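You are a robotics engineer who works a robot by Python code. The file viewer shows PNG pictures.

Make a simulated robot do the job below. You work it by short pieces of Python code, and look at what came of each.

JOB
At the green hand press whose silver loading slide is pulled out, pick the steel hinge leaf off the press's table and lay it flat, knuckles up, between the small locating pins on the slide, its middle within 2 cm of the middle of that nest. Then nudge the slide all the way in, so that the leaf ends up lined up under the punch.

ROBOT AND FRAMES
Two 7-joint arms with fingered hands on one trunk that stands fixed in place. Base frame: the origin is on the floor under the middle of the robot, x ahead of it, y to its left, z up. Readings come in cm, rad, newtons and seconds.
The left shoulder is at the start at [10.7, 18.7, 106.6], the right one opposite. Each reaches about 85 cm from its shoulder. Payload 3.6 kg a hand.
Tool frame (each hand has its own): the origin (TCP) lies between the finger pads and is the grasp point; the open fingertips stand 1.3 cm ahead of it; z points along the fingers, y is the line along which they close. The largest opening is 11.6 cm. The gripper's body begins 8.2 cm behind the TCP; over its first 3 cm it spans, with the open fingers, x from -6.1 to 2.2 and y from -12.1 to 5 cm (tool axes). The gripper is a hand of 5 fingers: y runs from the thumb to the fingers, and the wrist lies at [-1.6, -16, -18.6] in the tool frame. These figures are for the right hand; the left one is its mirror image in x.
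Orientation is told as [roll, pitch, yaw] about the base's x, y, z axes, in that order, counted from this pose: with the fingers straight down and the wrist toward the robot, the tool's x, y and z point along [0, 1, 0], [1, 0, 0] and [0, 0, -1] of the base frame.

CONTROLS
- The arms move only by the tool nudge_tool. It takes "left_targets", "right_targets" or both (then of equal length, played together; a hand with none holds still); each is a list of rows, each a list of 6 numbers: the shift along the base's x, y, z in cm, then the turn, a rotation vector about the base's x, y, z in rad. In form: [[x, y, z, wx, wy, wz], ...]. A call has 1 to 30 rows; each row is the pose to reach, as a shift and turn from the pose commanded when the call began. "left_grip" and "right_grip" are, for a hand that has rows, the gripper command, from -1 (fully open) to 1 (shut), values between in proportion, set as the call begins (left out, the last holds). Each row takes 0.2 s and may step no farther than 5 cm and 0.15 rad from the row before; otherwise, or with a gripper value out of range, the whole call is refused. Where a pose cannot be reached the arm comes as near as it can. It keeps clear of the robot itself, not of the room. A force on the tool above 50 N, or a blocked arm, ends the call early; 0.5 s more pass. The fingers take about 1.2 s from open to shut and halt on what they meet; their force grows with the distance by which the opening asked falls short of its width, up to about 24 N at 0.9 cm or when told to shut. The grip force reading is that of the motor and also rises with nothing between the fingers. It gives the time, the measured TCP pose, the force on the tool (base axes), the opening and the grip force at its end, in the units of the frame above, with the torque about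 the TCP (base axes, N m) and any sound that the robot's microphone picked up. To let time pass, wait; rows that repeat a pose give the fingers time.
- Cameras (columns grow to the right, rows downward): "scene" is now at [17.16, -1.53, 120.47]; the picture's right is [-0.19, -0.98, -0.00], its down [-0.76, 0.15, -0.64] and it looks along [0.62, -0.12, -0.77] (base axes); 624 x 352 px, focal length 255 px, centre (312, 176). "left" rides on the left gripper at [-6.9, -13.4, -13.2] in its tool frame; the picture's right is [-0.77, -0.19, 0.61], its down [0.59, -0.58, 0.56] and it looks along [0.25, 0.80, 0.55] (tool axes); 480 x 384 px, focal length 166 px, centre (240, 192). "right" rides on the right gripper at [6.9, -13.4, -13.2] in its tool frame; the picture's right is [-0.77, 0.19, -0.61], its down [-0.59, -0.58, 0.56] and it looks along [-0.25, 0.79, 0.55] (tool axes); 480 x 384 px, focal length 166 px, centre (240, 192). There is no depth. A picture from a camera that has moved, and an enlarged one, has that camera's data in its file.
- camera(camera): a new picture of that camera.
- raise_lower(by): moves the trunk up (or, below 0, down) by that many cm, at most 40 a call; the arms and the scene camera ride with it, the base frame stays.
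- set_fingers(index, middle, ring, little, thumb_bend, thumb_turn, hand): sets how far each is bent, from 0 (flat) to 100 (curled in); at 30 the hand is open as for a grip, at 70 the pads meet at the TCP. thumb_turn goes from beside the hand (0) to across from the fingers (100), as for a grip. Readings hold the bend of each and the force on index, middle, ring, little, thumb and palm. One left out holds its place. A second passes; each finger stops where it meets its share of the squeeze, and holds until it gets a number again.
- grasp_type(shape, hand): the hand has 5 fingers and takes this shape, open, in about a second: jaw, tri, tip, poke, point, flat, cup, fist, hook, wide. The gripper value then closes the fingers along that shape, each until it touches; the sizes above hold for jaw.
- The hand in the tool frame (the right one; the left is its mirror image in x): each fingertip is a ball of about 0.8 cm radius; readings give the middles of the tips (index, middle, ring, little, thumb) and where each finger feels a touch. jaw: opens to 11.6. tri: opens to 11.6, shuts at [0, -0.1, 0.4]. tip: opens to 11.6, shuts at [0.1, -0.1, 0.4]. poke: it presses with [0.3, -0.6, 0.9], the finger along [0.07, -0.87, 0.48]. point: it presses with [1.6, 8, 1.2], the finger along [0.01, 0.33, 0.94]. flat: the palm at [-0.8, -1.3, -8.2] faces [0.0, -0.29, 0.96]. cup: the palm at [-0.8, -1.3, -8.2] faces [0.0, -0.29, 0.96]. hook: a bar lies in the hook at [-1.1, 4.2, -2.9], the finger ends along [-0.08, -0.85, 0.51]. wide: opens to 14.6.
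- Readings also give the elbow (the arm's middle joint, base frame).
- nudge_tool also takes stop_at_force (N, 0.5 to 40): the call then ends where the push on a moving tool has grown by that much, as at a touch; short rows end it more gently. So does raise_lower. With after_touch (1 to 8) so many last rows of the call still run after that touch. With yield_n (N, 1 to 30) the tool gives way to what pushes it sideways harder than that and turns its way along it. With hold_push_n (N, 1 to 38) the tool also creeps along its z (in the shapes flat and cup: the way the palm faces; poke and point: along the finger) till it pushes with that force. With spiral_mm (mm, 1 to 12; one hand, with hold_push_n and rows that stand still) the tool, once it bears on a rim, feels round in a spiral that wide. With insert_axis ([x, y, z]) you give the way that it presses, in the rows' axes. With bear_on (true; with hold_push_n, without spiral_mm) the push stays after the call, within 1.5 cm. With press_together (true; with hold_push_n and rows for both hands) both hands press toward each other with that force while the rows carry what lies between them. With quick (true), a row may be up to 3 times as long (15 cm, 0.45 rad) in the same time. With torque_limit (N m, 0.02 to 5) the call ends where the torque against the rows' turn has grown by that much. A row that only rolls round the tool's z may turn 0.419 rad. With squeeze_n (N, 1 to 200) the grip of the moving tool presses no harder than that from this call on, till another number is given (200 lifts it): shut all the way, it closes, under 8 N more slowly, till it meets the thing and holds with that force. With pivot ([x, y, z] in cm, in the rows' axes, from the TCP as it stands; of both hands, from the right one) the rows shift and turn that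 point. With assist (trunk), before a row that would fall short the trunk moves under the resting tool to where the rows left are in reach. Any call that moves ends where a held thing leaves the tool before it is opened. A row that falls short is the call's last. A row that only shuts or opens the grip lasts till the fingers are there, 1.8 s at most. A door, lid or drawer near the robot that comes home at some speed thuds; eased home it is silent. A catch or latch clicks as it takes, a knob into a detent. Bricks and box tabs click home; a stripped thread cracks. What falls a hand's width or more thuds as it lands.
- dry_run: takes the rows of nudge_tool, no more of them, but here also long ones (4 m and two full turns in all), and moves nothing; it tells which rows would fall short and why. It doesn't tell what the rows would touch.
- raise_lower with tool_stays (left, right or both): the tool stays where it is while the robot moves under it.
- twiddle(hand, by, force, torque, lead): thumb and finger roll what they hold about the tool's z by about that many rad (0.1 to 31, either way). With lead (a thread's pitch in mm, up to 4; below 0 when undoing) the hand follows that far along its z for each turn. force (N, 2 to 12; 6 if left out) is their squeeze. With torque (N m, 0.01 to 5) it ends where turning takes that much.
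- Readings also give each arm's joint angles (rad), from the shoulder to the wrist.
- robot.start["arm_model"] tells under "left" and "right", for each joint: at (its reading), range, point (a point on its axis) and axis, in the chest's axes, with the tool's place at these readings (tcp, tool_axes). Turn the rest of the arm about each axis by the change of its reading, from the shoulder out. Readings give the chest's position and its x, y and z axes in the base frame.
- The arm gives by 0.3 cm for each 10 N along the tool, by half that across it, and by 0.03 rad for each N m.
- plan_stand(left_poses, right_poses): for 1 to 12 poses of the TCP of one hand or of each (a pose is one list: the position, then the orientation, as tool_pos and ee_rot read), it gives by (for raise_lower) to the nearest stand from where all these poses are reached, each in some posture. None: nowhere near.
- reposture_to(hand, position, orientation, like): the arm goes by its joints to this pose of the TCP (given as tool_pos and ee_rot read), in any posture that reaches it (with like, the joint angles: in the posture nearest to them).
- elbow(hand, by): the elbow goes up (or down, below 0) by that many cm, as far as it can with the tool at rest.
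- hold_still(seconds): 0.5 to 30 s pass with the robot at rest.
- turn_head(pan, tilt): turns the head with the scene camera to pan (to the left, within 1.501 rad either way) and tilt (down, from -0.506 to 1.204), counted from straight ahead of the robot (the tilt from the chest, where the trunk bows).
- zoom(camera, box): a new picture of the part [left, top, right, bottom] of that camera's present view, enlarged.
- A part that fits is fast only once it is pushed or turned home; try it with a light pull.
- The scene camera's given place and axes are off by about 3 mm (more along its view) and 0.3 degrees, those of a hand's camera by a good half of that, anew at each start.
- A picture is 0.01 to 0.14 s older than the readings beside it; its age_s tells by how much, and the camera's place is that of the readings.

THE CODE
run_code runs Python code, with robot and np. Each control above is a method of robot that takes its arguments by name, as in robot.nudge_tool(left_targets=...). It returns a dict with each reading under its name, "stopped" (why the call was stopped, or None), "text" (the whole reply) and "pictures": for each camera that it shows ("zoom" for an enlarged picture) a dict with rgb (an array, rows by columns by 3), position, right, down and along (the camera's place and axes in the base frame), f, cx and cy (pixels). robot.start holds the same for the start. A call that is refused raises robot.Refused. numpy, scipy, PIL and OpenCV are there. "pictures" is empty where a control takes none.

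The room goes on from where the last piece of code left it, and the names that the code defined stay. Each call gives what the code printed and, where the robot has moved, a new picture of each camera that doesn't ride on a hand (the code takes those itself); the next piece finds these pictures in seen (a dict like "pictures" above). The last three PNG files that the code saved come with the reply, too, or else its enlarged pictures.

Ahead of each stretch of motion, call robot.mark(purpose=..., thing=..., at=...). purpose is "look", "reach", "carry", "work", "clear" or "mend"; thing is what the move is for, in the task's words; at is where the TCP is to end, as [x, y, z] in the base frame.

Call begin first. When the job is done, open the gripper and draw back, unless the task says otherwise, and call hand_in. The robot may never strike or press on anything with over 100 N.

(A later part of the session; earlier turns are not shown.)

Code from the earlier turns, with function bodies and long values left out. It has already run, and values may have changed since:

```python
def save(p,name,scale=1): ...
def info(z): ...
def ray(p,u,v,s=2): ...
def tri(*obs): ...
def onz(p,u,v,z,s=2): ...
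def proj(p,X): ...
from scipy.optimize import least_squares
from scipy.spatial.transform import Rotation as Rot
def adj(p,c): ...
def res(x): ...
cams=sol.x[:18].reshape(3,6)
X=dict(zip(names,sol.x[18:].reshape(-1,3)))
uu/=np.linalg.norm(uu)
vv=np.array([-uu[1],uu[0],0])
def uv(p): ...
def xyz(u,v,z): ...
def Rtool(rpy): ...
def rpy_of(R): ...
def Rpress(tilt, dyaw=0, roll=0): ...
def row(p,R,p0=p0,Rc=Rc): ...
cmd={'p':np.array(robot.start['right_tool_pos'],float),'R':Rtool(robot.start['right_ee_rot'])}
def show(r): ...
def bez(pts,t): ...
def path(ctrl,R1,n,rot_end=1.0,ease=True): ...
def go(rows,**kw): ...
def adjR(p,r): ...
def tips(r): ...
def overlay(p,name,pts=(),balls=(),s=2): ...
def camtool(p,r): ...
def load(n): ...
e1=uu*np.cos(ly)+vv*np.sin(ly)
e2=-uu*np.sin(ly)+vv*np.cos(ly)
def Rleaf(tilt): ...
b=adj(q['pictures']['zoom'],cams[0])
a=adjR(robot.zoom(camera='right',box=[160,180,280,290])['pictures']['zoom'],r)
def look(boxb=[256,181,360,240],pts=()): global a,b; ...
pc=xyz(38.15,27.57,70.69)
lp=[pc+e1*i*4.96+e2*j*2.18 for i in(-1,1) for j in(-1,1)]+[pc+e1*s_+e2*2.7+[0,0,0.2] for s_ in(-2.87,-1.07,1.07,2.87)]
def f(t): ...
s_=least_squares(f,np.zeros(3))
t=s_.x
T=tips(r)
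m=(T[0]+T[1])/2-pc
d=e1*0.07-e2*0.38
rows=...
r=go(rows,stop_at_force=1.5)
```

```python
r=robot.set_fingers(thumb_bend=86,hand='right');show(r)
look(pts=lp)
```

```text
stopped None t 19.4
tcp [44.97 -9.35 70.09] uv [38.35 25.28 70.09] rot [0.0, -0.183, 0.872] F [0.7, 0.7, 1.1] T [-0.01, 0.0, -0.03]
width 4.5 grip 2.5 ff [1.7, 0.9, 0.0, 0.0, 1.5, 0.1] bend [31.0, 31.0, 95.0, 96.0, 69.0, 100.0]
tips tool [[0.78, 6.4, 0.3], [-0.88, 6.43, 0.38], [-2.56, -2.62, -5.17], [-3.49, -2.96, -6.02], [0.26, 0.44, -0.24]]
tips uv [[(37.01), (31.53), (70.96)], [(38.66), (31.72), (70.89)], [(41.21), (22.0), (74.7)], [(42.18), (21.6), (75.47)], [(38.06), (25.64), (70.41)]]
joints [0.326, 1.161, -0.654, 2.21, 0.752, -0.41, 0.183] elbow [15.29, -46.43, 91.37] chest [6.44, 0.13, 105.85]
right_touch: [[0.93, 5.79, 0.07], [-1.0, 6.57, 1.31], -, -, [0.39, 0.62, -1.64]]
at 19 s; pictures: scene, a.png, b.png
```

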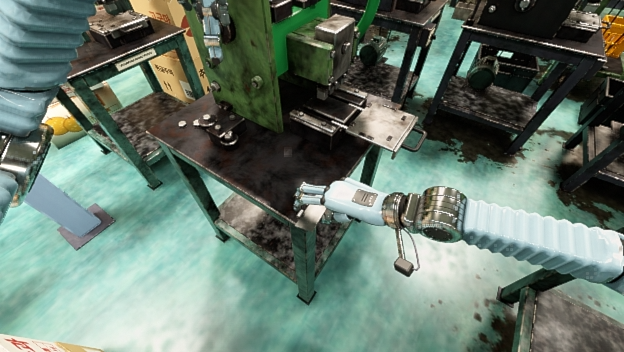

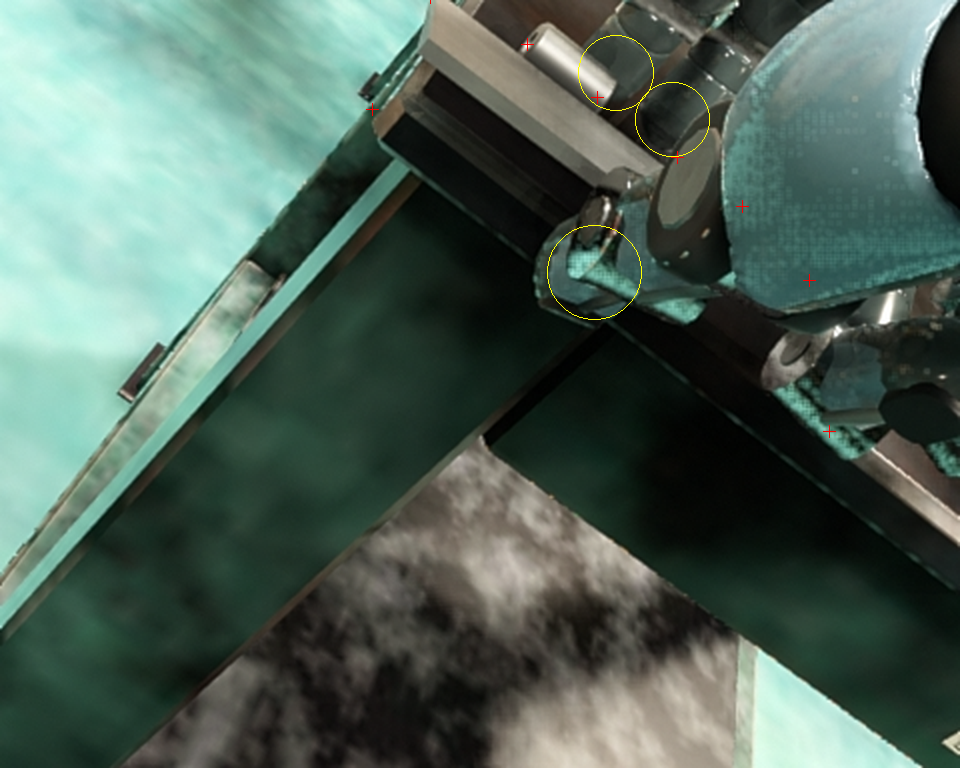

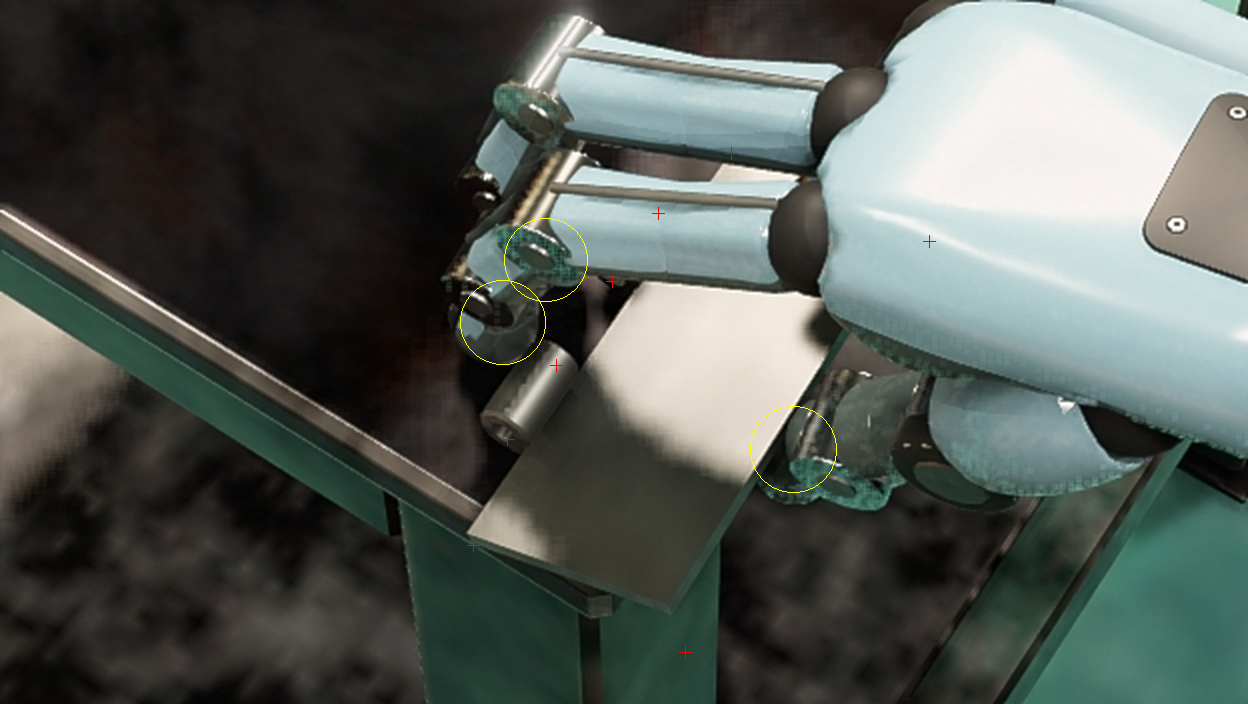

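```python
print(r['text'][r['text'].find('right_tool_pos'):])
print('thumb IP',uv(tri((a,596,212),(b,838,484))[0]))
print('D',uv(tri((a,434,0),(b,468,535))[0]),'C',uv(tri((a,427,38),(b,672,607))[0]))
a3=adjR(robot.zoom(camera='right',box=[195,165,285,240])['pictures']['zoom'],r)
c=adj(robot.zoom(camera='left',box=[380,304,480,384])['pictures']['zoom'],cams[1])
T=tips(r);T=[T[0],T[1],T[4]]
overlay(a3,'a.png',[],T,3);overlay(c,'c.png',[],T)
```

```text
right_tool_pos: [44.97, -9.35, 70.09]
right_ee_rot: [0.0, -0.183, 0.872]
right_ft_force: [0.7, 0.7, 1.1]
right_mean force: [0.24, 0.08, -0.08]
right_torque: [-0.01, 0.0, -0.03]
right_width: 4.5
right_grasp_force: 2.5
right_shape: fingers
right_bend: [31.0, 31.0, 95.0, 96.0, 69.0, 100.0]
right_finger forces: [1.7, 0.9, 0.0, 0.0, 1.5, 0.1]
right_fingertips: [[0.78, 6.4, 0.3], [-0.88, 6.43, 0.38], [-2.56, -2.62, -5.17], [-3.49, -2.96, -6.02], [0.26, 0.44, -0.24]]
right_touch: [[0.93, 5.79, 0.07], [-1.0, 6.57, 1.31], -, -, [0.39, 0.62, -1.64]]
right_joint angles: [0.326, 1.161, -0.654, 2.21, 0.752, -0.41, 0.183]
right_elbow: [15.29, -46.43, 91.37]
trunk travel left (down, up): [-25.0, 51.2]
chest position: [6.44, 0.13, 105.85]
chest axes: [[0.9771, 0.0, -0.213], [0.0, 1.0, 0.0002], [0.213, -0.0002, 0.9771]]
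head pan, tilt: [-0.195, 0.88]
thumb IP [36.94 24.07 72.26]
D [33.12 29.52 70.6 ] C [33.36 25.2  72.15]
at 19 s; pictures: a.png, c.png
```

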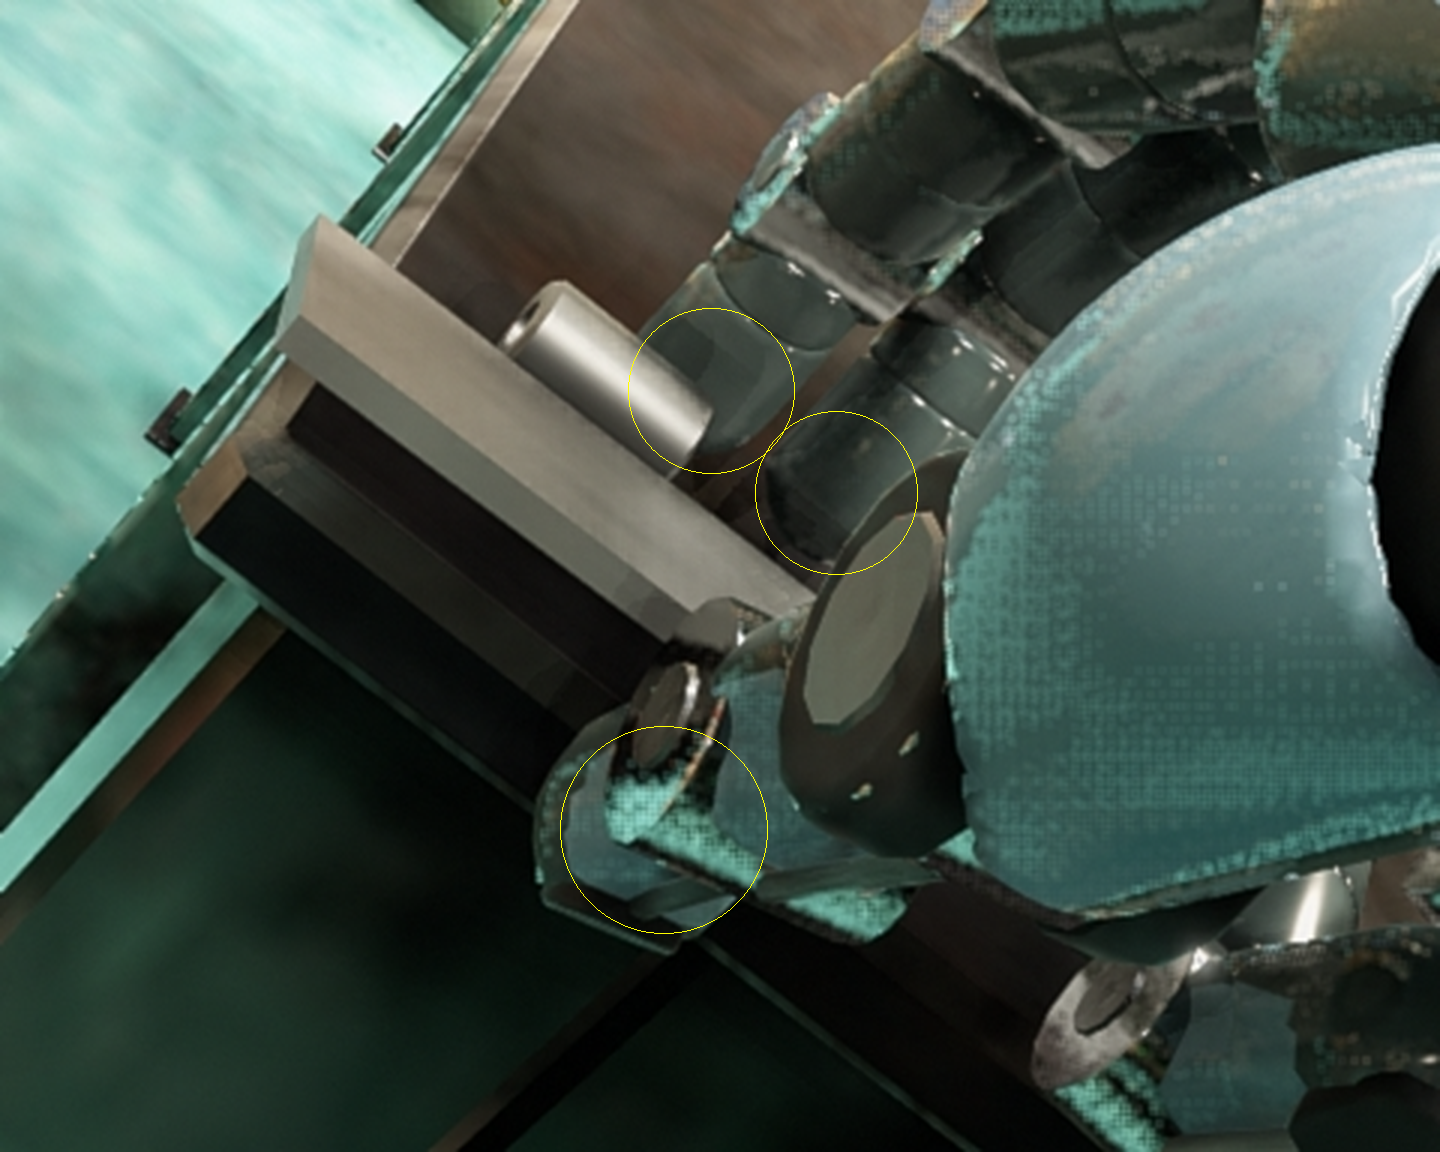

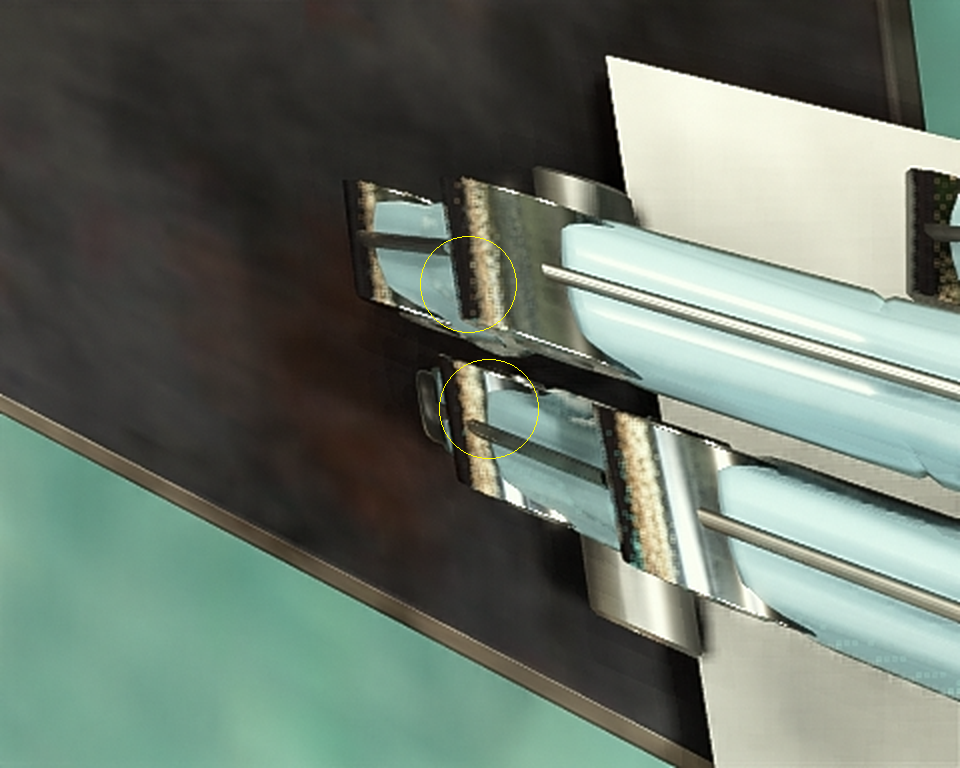

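```python
r=robot.set_fingers(thumb_bend=46,hand='right');show(r)
look(pts=lp)
```

```text
stopped None t 20.7
tcp [44.95 -9.35 70.12] uv [38.34 25.26 70.12] rot [0.001, -0.185, 0.872] F [-0.6, -0.4, -0.4] T [0.01, -0.03, 0.03]
width 8.19 grip 0.1 ff [0.2, 0.1, 0.0, 0.0, 0.0, 0.1] bend [31.0, 31.0, 95.0, 96.0, 54.0, 100.0]
tips tool [[0.93, 6.49, 0.54], [-0.97, 6.42, 0.42], [-2.56, -2.62, -5.17], [-3.49, -2.96, -6.02], [-0.26, -3.16, 0.43]]
tips uv [[(36.83), (31.63), (70.78)], [(38.74), (31.71), (70.89)], [(41.21), (21.98), (74.72)], [(42.18), (21.57), (75.49)], [(38.86), (22.27), (69.12)]]
joints [0.326, 1.162, -0.654, 2.21, 0.752, -0.41, 0.183] elbow [15.29, -46.43, 91.37] chest [6.43, 0.13, 105.85]
at 21 s; pictures: scene, a.png, b.png
```

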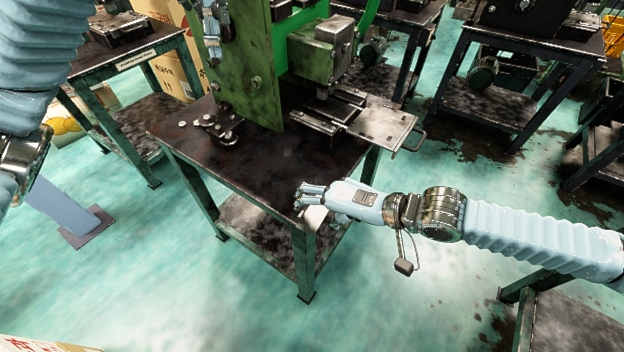

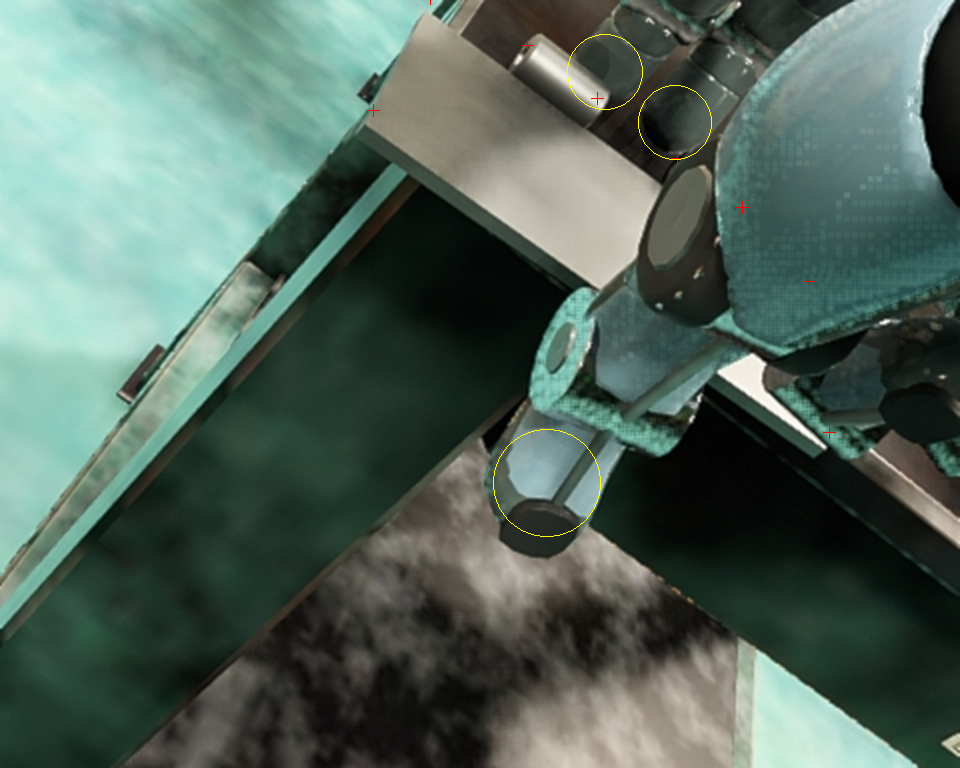

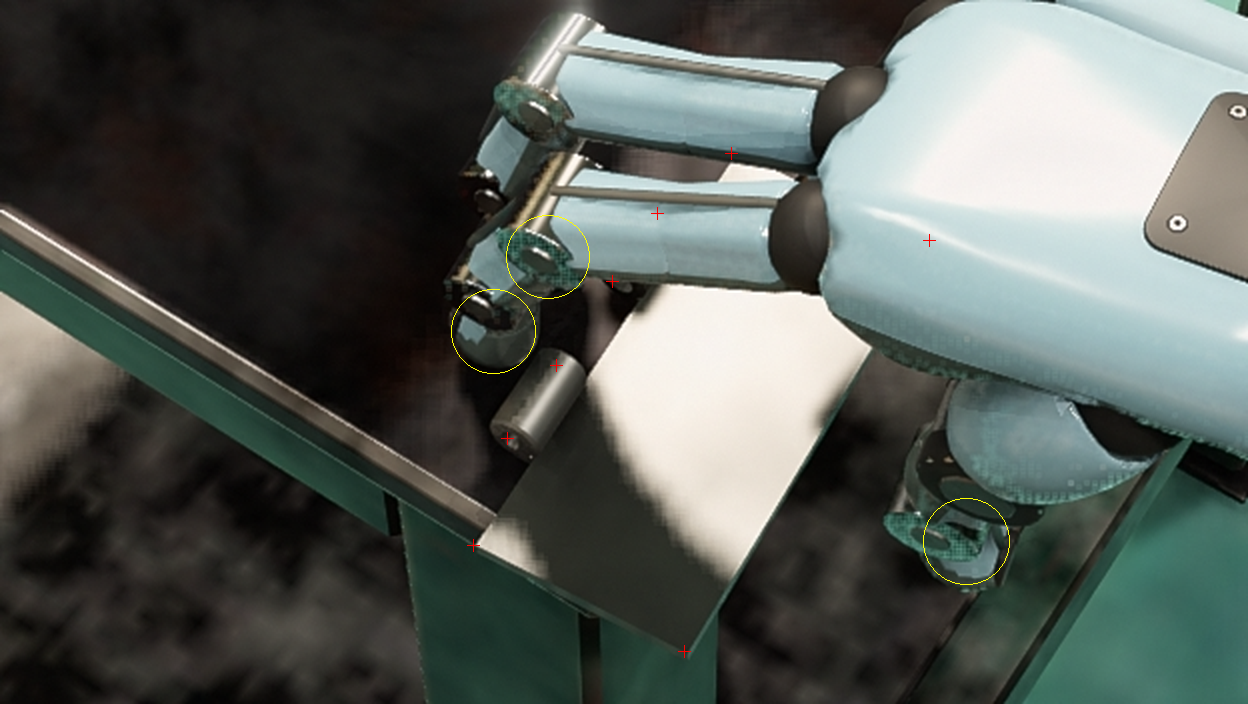

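```python
zt=70.07
D_=onz(b,477,546,70.55);C_=onz(b,689,657,70.55);print(uv(D_),uv(C_))
w=(D_-C_);w[2]=0;w/=np.linalg.norm(w);print('yaw',np.degrees(np.arctan2(-w@uu,w@vv)))
ly=np.radians(4.7)
e1=uu*np.cos(ly)+vv*np.sin(ly);e2=-uu*np.sin(ly)+vv*np.cos(ly)
pc=(D_+C_)/2+e1*4.96;pc[2]=zt+0.3
lp=[pc+e1*i*4.96+e2*j*2.18 for i in(-1,1) for j in(-1,1)]+[pc+e1*s_+e2*2.7+[0,0,0.2] for s_ in(-2.87,-1.07,1.07,2.87)]
R3=Rleaf(0.267)
fm=pc+e2*(2.7+0.85+0.35);fm[2]=zt+0.83
goal=fm-R3@np.array([0,3.25,0.48]);print('pc',uv(pc),'goal',uv(goal),'thumb final',uv(goal+R3@np.array([0,-3.2,0.52])),'thumb open',uv(goal+R3@np.array([0,-4.1,0.52])))
rows=path([cmd['p']+np.array([0,0,0.8]),goal],R3,6)
for w in rows:
    p=cmd['p']+w[:3];R=Rot.from_rotvec(w[3:]).as_matrix()@cmd['R']
    print('thumb',uv(p+R@np.array([-0.2,-4.1,0.47])),'fingers',uv(p+R@np.array([0,6.45,0.5])))
r=go(rows)
```

```text
[33.09 29.27 70.55] [33.43 24.86 70.55]
yaw 4.401466841011628
pc [38.2  27.48 70.37] goal [38.15 28.11 70.51] thumb final [38.39 25.17 69.16] thumb open [38.46 24.31 68.92]
thumb [38.92 21.4  69.06] fingers [37.77 31.7  71.03]
thumb [38.88 21.9  69.27] fingers [37.75 32.18 71.4 ]
thumb [38.81 22.7  69.26] fingers [37.71 32.94 71.59]
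thumb [38.74 23.51 69.14] fingers [37.67 33.69 71.68]
thumb [38.68 24.1  69.02] fingers [37.64 34.24 71.72]
thumb [38.66 24.31 68.97] fingers [37.63 34.44 71.72]
stopped None t 22.2
tcp [46.8  -7.3  70.53] uv [38.19 28.02 70.53] rot [-0.002, -0.268, 0.867] F [0.2, 0.1, -0.3] T [0.05, 0.02, 0.02]
width 9.32 grip 0.0 ff [0.0, 0.0, 0.0, 0.0, 0.1, 0.0] bend [31.0, 31.0, 95.0, 96.0, 46.0, 100.0]
tips tool [[0.93, 6.37, 0.58], [-0.97, 6.42, 0.42], [-2.56, -2.62, -5.17], [-3.49, -2.96, -6.02], [-0.47, -4.29, 0.52]]
tips uv [[(36.74), (34.22), (71.66)], [(38.63), (34.38), (71.83)], [(41.06), (24.35), (74.83)], [(42.03), (23.88), (75.56)], [(38.99), (24.07), (68.89)]]
joints [0.346, 1.072, -0.658, 2.157, 0.712, -0.368, 0.169] elbow [16.03, -45.47, 88.89] chest [6.42, 0.13, 105.85]
at 22 s; pictures: scene
```

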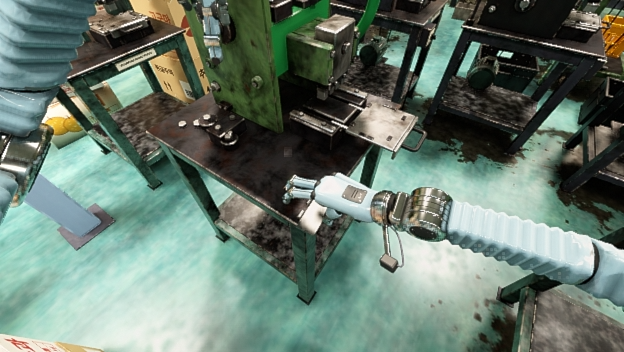

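```python
r=go([[0,0,0,0,0,0]],right_grip=1-2*6.8/11.6);print(r['right_shape'])
look(pts=lp)
```

```text
stopped None t 23.7
tcp [46.8  -7.32 70.52] uv [38.2  28.01 70.52] rot [-0.002, -0.268, 0.867] F [0.4, -0.2, 0.4] T [-0.01, 0.01, -0.01]
width 6.99 grip 0.1 ff [0.0, 0.1, 0.1, 0.0, 0.0, 0.1] bend [46.0, 47.0, 95.0, 96.0, 45.0, 100.0]
tips tool [[0.94, 4.26, 0.5], [-0.93, 4.18, 0.51], [-2.48, -2.61, -5.19], [-3.65, -2.93, -6.04], [0.05, -4.24, 0.53]]
tips uv [[(36.91), (32.15), (71.16)], [(38.78), (32.23), (71.14)], [(40.99), (24.33), (74.84)], [(42.2), (23.9), (75.58)], [(38.49), (24.07), (68.89)]]
joints [0.344, 1.072, -0.658, 2.157, 0.712, -0.368, 0.169] elbow [15.83, -44.97, 89.06] chest [6.43, 0.13, 105.85]
tri
at 24 s; pictures: scene, a.png, b.png
```

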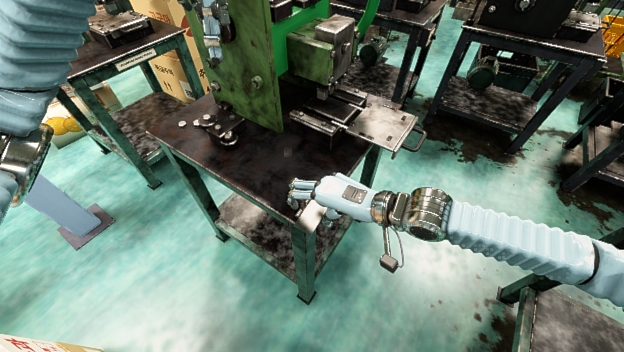

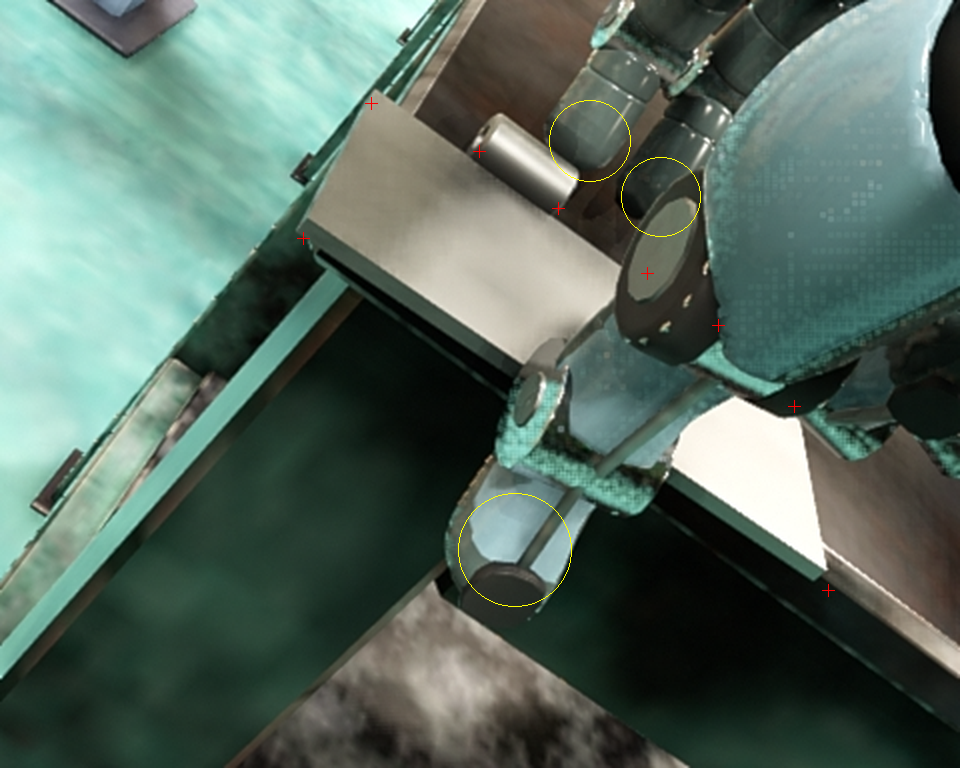

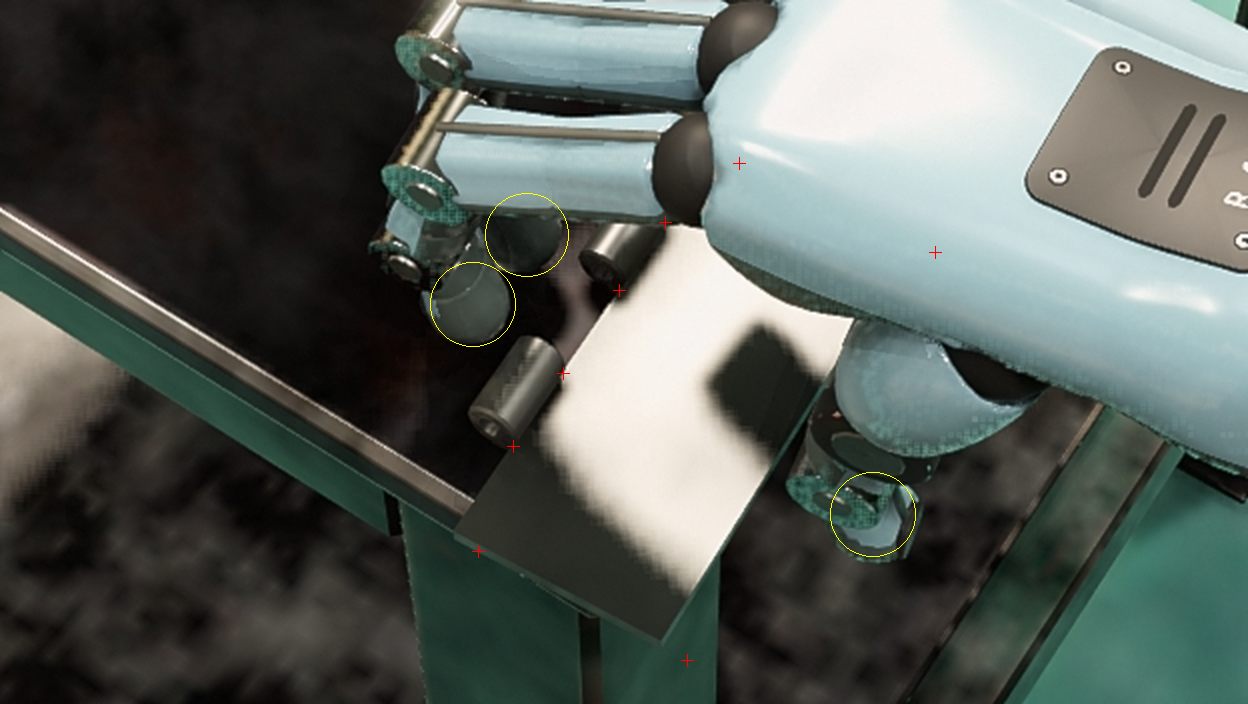

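```python
r=go([[0,0,0,0,0,0]],right_grip=1,squeeze_n=14)
look(pts=lp)
```

```text
stopped None t 25.2
tcp [46.78 -7.31 70.55] uv [38.18 28.   70.55] rot [-0.002, -0.267, 0.867] F [-0.6, -0.3, 0.2] T [-0.06, -0.01, 0.02]
width 5.28 grip 13.7 ff [6.8, 5.1, 0.0, 0.0, 11.9, 0.0] bend [53.0, 54.0, 98.0, 100.0, 50.0, 100.0]
tips tool [[0.84, 3.11, 0.49], [-0.94, 3.02, 0.58], [-2.53, -2.7, -5.81], [-3.57, -2.94, -6.61], [-0.01, -3.53, 0.45]]
tips uv [[(37.08), (31.05), (70.9)], [(38.86), (31.13), (70.79)], [(41.04), (24.09), (75.45)], [(42.11), (23.73), (76.16)], [(38.47), (24.73), (69.18)]]
joints [0.344, 1.072, -0.656, 2.159, 0.712, -0.37, 0.169] elbow [15.79, -45.14, 89.0] chest [6.42, 0.14, 105.85]
right_touch: [[0.93, 2.67, 0.42], [-1.34, 2.76, 0.45], -, -, [0.13, -2.57, -0.44]]
at 25 s; pictures: scene, a.png, b.png
```

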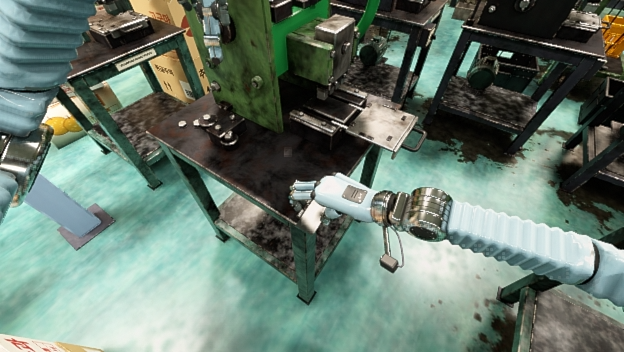

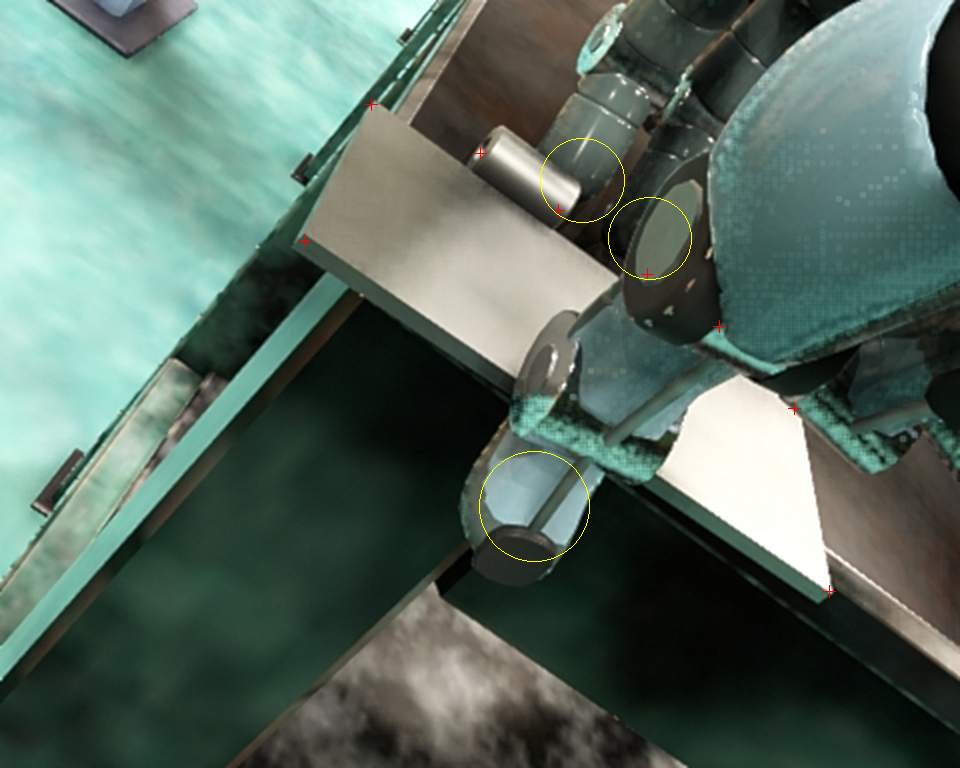

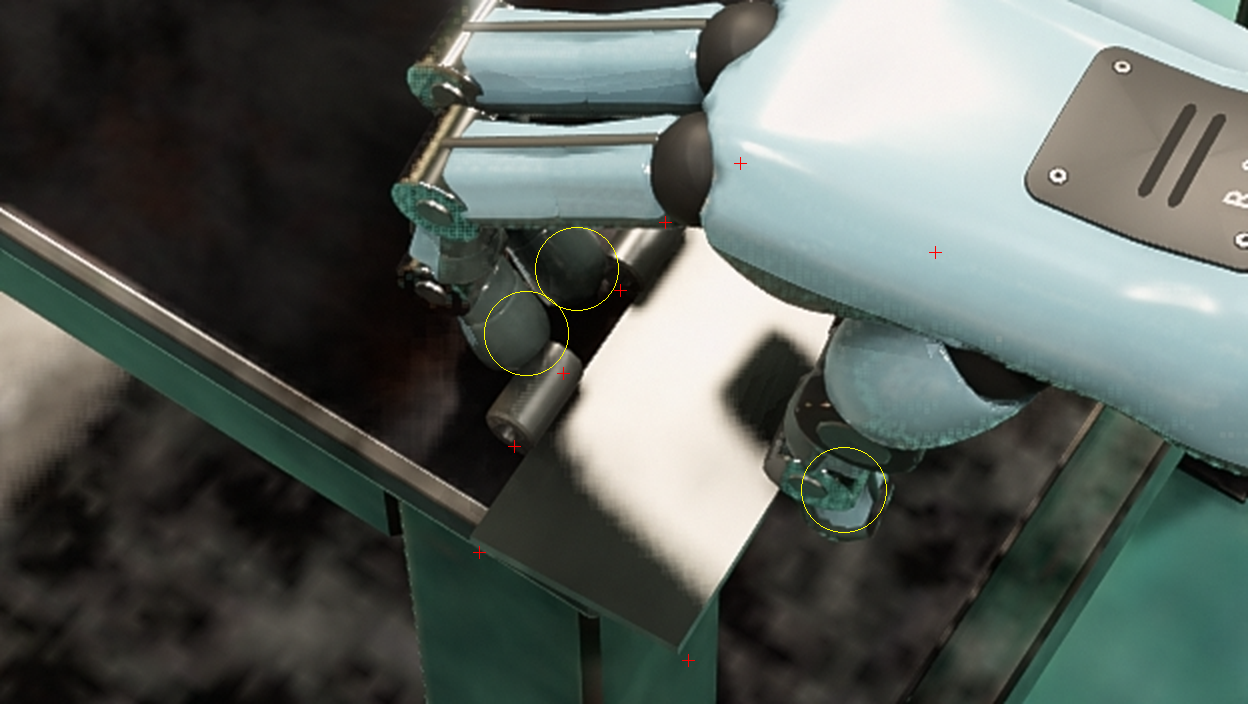

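```python
print('thumb IP',uv(tri((a,541,368),(b,812,487))[0]))
robot.mark(purpose='carry',thing='steel hinge leaf',at=[float(x) for x in xyz(67.4,27.2,78.6)])
rows=path([cmd['p']+vv*0.7+np.array([0,0,0.3]),cmd['p']+vv*0.8+np.array([0,0,1.5])],cmd['R'],6)
r=go(rows)
look(pts=[])
```

```text
thumb IP [37.12 24.72 71.15]
stopped None t 26.7
tcp [47.4  -6.59 71.92] uv [38.11 28.95 71.92] rot [-0.002, -0.267, 0.867] F [0.1, -0.5, -1.3] T [-0.01, 0.04, -0.03]
width 5.29 grip 14.6 ff [8.3, 5.8, 0.1, 0.0, 13.2, 0.1] bend [53.0, 54.0, 100.0, 100.0, 50.0, 100.0]
tips tool [[0.84, 3.11, 0.49], [-0.92, 2.96, 0.4], [-2.61, -2.54, -6.48], [-3.8, -2.69, -7.21], [-0.01, -3.53, 0.45]]
tips uv [[(37.01), (31.99), (72.27)], [(38.78), (31.97), (72.32)], [(41.05), (25.02), (77.51)], [(42.26), (24.78), (78.17)], [(38.4), (25.67), (70.55)]]
joints [0.374, 1.066, -0.641, 2.182, 0.719, -0.419, 0.192] elbow [16.66, -45.13, 89.19] chest [6.44, 0.13, 105.85]
right_touch: [[0.91, 2.7, 0.25], [-1.32, 2.72, 0.39], -, -, [0.13, -2.62, -0.41]]
at 27 s; pictures: scene, a.png, b.png
```

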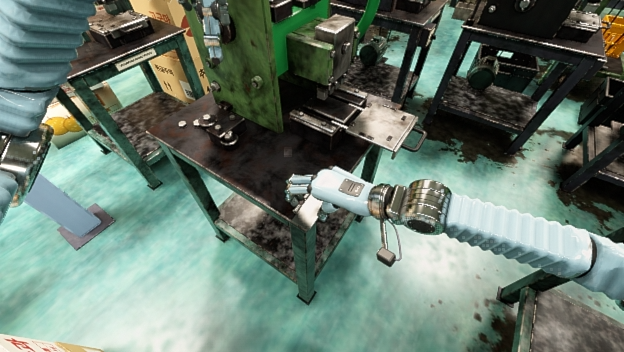

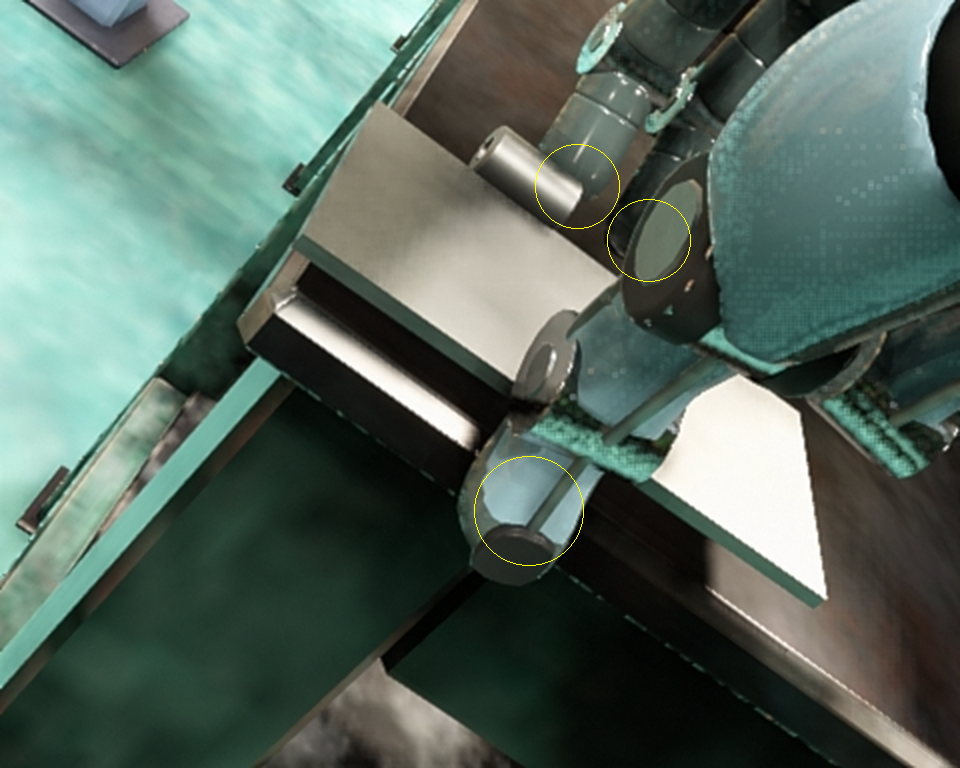

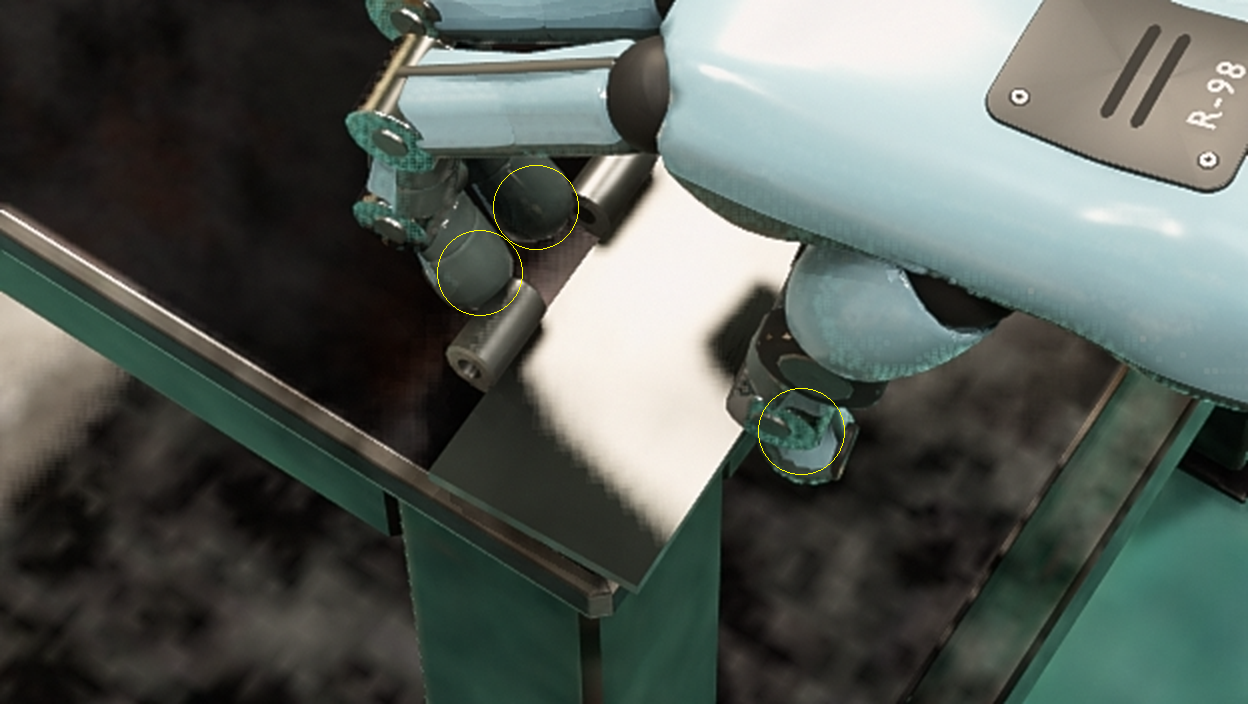

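```python
D_=onz(b,427,474,72.0);C_=onz(b,639,585,72.0);w=(D_-C_);w[2]=0;w/=np.linalg.norm(w);print(uv(D_),uv(C_),'yaw',np.degrees(np.arctan2(-w@uu,w@vv)))
R4=Rpress(0.02,dyaw=np.radians(0.5))
above=xyz(67.45,27.25,80.3)
rows=path([xyz(38.5,31.5,82),xyz(46,31,85),xyz(65,27.6,84),above],R4,20)
for w in rows:
    p=cmd['p']+w[:3];R=Rot.from_rotvec(w[3:]).as_matrix()@cmd['R']
    print('tcp',uv(p),'thumb',uv(p+R@np.array([0,-3.53,0.45])))
print(robot.dry_run(right_targets=rows)['text'])
```

```text
[33.16 30.35 72.  ] [33.48 25.96 72.  ] yaw 4.144721838711017
tcp [38.16 28.97 72.22] thumb [38.43 25.69 70.86]
tcp [38.2  29.13 72.87] thumb [38.47 25.85 71.52]
tcp [38.33 29.39 73.92] thumb [38.59 26.09 72.6 ]
tcp [38.65 29.71 75.34] thumb [38.9  26.4  74.05]
tcp [39.33 30.04 77.02] thumb [39.57 26.72 75.78]
tcp [40.55 30.3  78.79] thumb [40.77 26.96 77.59]
tcp [42.39 30.42 80.37] thumb [42.59 27.05 79.23]
tcp [44.71 30.36 81.59] thumb [44.9  26.97 80.51]
tcp [47.34 30.16 82.43] thumb [47.52 26.75 81.41]
tcp [50.12 29.86 82.95] thumb [50.27 26.44 82.  ]
tcp [52.93 29.51 83.21] thumb [53.06 26.06 82.33]
tcp [55.67 29.12 83.26] thumb [55.79 25.66 82.44]
tcp [58.27 28.73 83.13] thumb [58.37 25.26 82.38]
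tcp [60.66 28.36 82.87] thumb [60.74 24.87 82.17]
tcp [62.77 28.02 82.48] thumb [62.83 24.52 81.83]
tcp [64.53 27.72 82.01] thumb [64.58 24.22 81.4 ]
tcp [65.9  27.5  81.47] thumb [65.94 23.99 80.9 ]
tcp [66.83 27.35 80.92] thumb [66.87 23.83 80.38]
tcp [67.32 27.27 80.48] thumb [67.35 23.75 79.95]
tcp [67.45 27.25 80.3 ] thumb [67.48 23.73 79.78]
every row is in reach
right fingertips at the last pose, as now bent (base frame): [[68.5, -25.7, 79.9], [69.6, -27.1, 80.0], [66.8, -32.2, 86.8], [67.5, -33.2, 87.5], [64.3, -31.1, 79.8]]
at 27 s; pictures: scene
```

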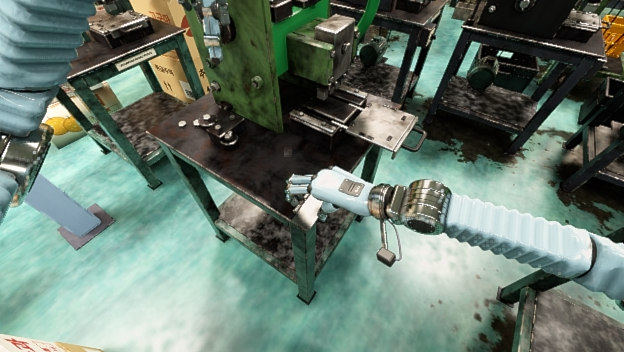

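```python
r=go(rows)
pins=[X['P%d'%i] for i in range(1,9)]
a=adjR(robot.zoom(camera='right',box=[150,170,310,310])['pictures']['zoom'],r)
b=adj(robot.zoom(camera='scene',box=[334,98,438,162])['pictures']['zoom'],cams[0])
c=adj(robot.zoom(camera='left',box=[390,120,480,215])['pictures']['zoom'],cams[1])
T=tips(r);T=[T[0],T[1],T[4]]
overlay(a,'a.png',pins,T);overlay(b,'b.png',pins,T);overlay(c,'c.png',pins,T)
```

```text
stopped stopped in row 20 (right hand): the held thing left the tool; the commanded pose is now the measured one t 31.3
tcp [ 66.9  -28.63  80.41] uv [67.49 27.22 80.41] rot [-0.007, -0.022, 0.792] F [1.0, -0.7, 1.0] T [-0.01, 0.02, 0.03]
width 1.9 grip 0.0 ff [0.0, 0.1, 0.1, 0.0, 0.0, 0.0] bend [65.0, 65.0, 95.0, 96.0, 61.0, 100.0]
tips tool [[0.88, 1.43, 0.5], [-1.01, 1.5, 0.5], [-2.53, -2.6, -5.14], [-3.76, -2.96, -5.98], [-0.01, -1.67, 0.39]]
tips uv [[(66.6), (28.65), (79.94)], [(68.49), (28.74), (79.95)], [(70.0), (24.53), (85.51)], [(71.23), (24.16), (86.35)], [(67.51), (25.56), (79.98)]]
joints [0.929, 1.162, -0.559, 1.267, 1.841, -0.937, -0.78] elbow [27.46, -43.71, 97.94] chest [6.49, 0.1, 105.85]
at 31 s; pictures: scene, a.png, b.png, c.png
```

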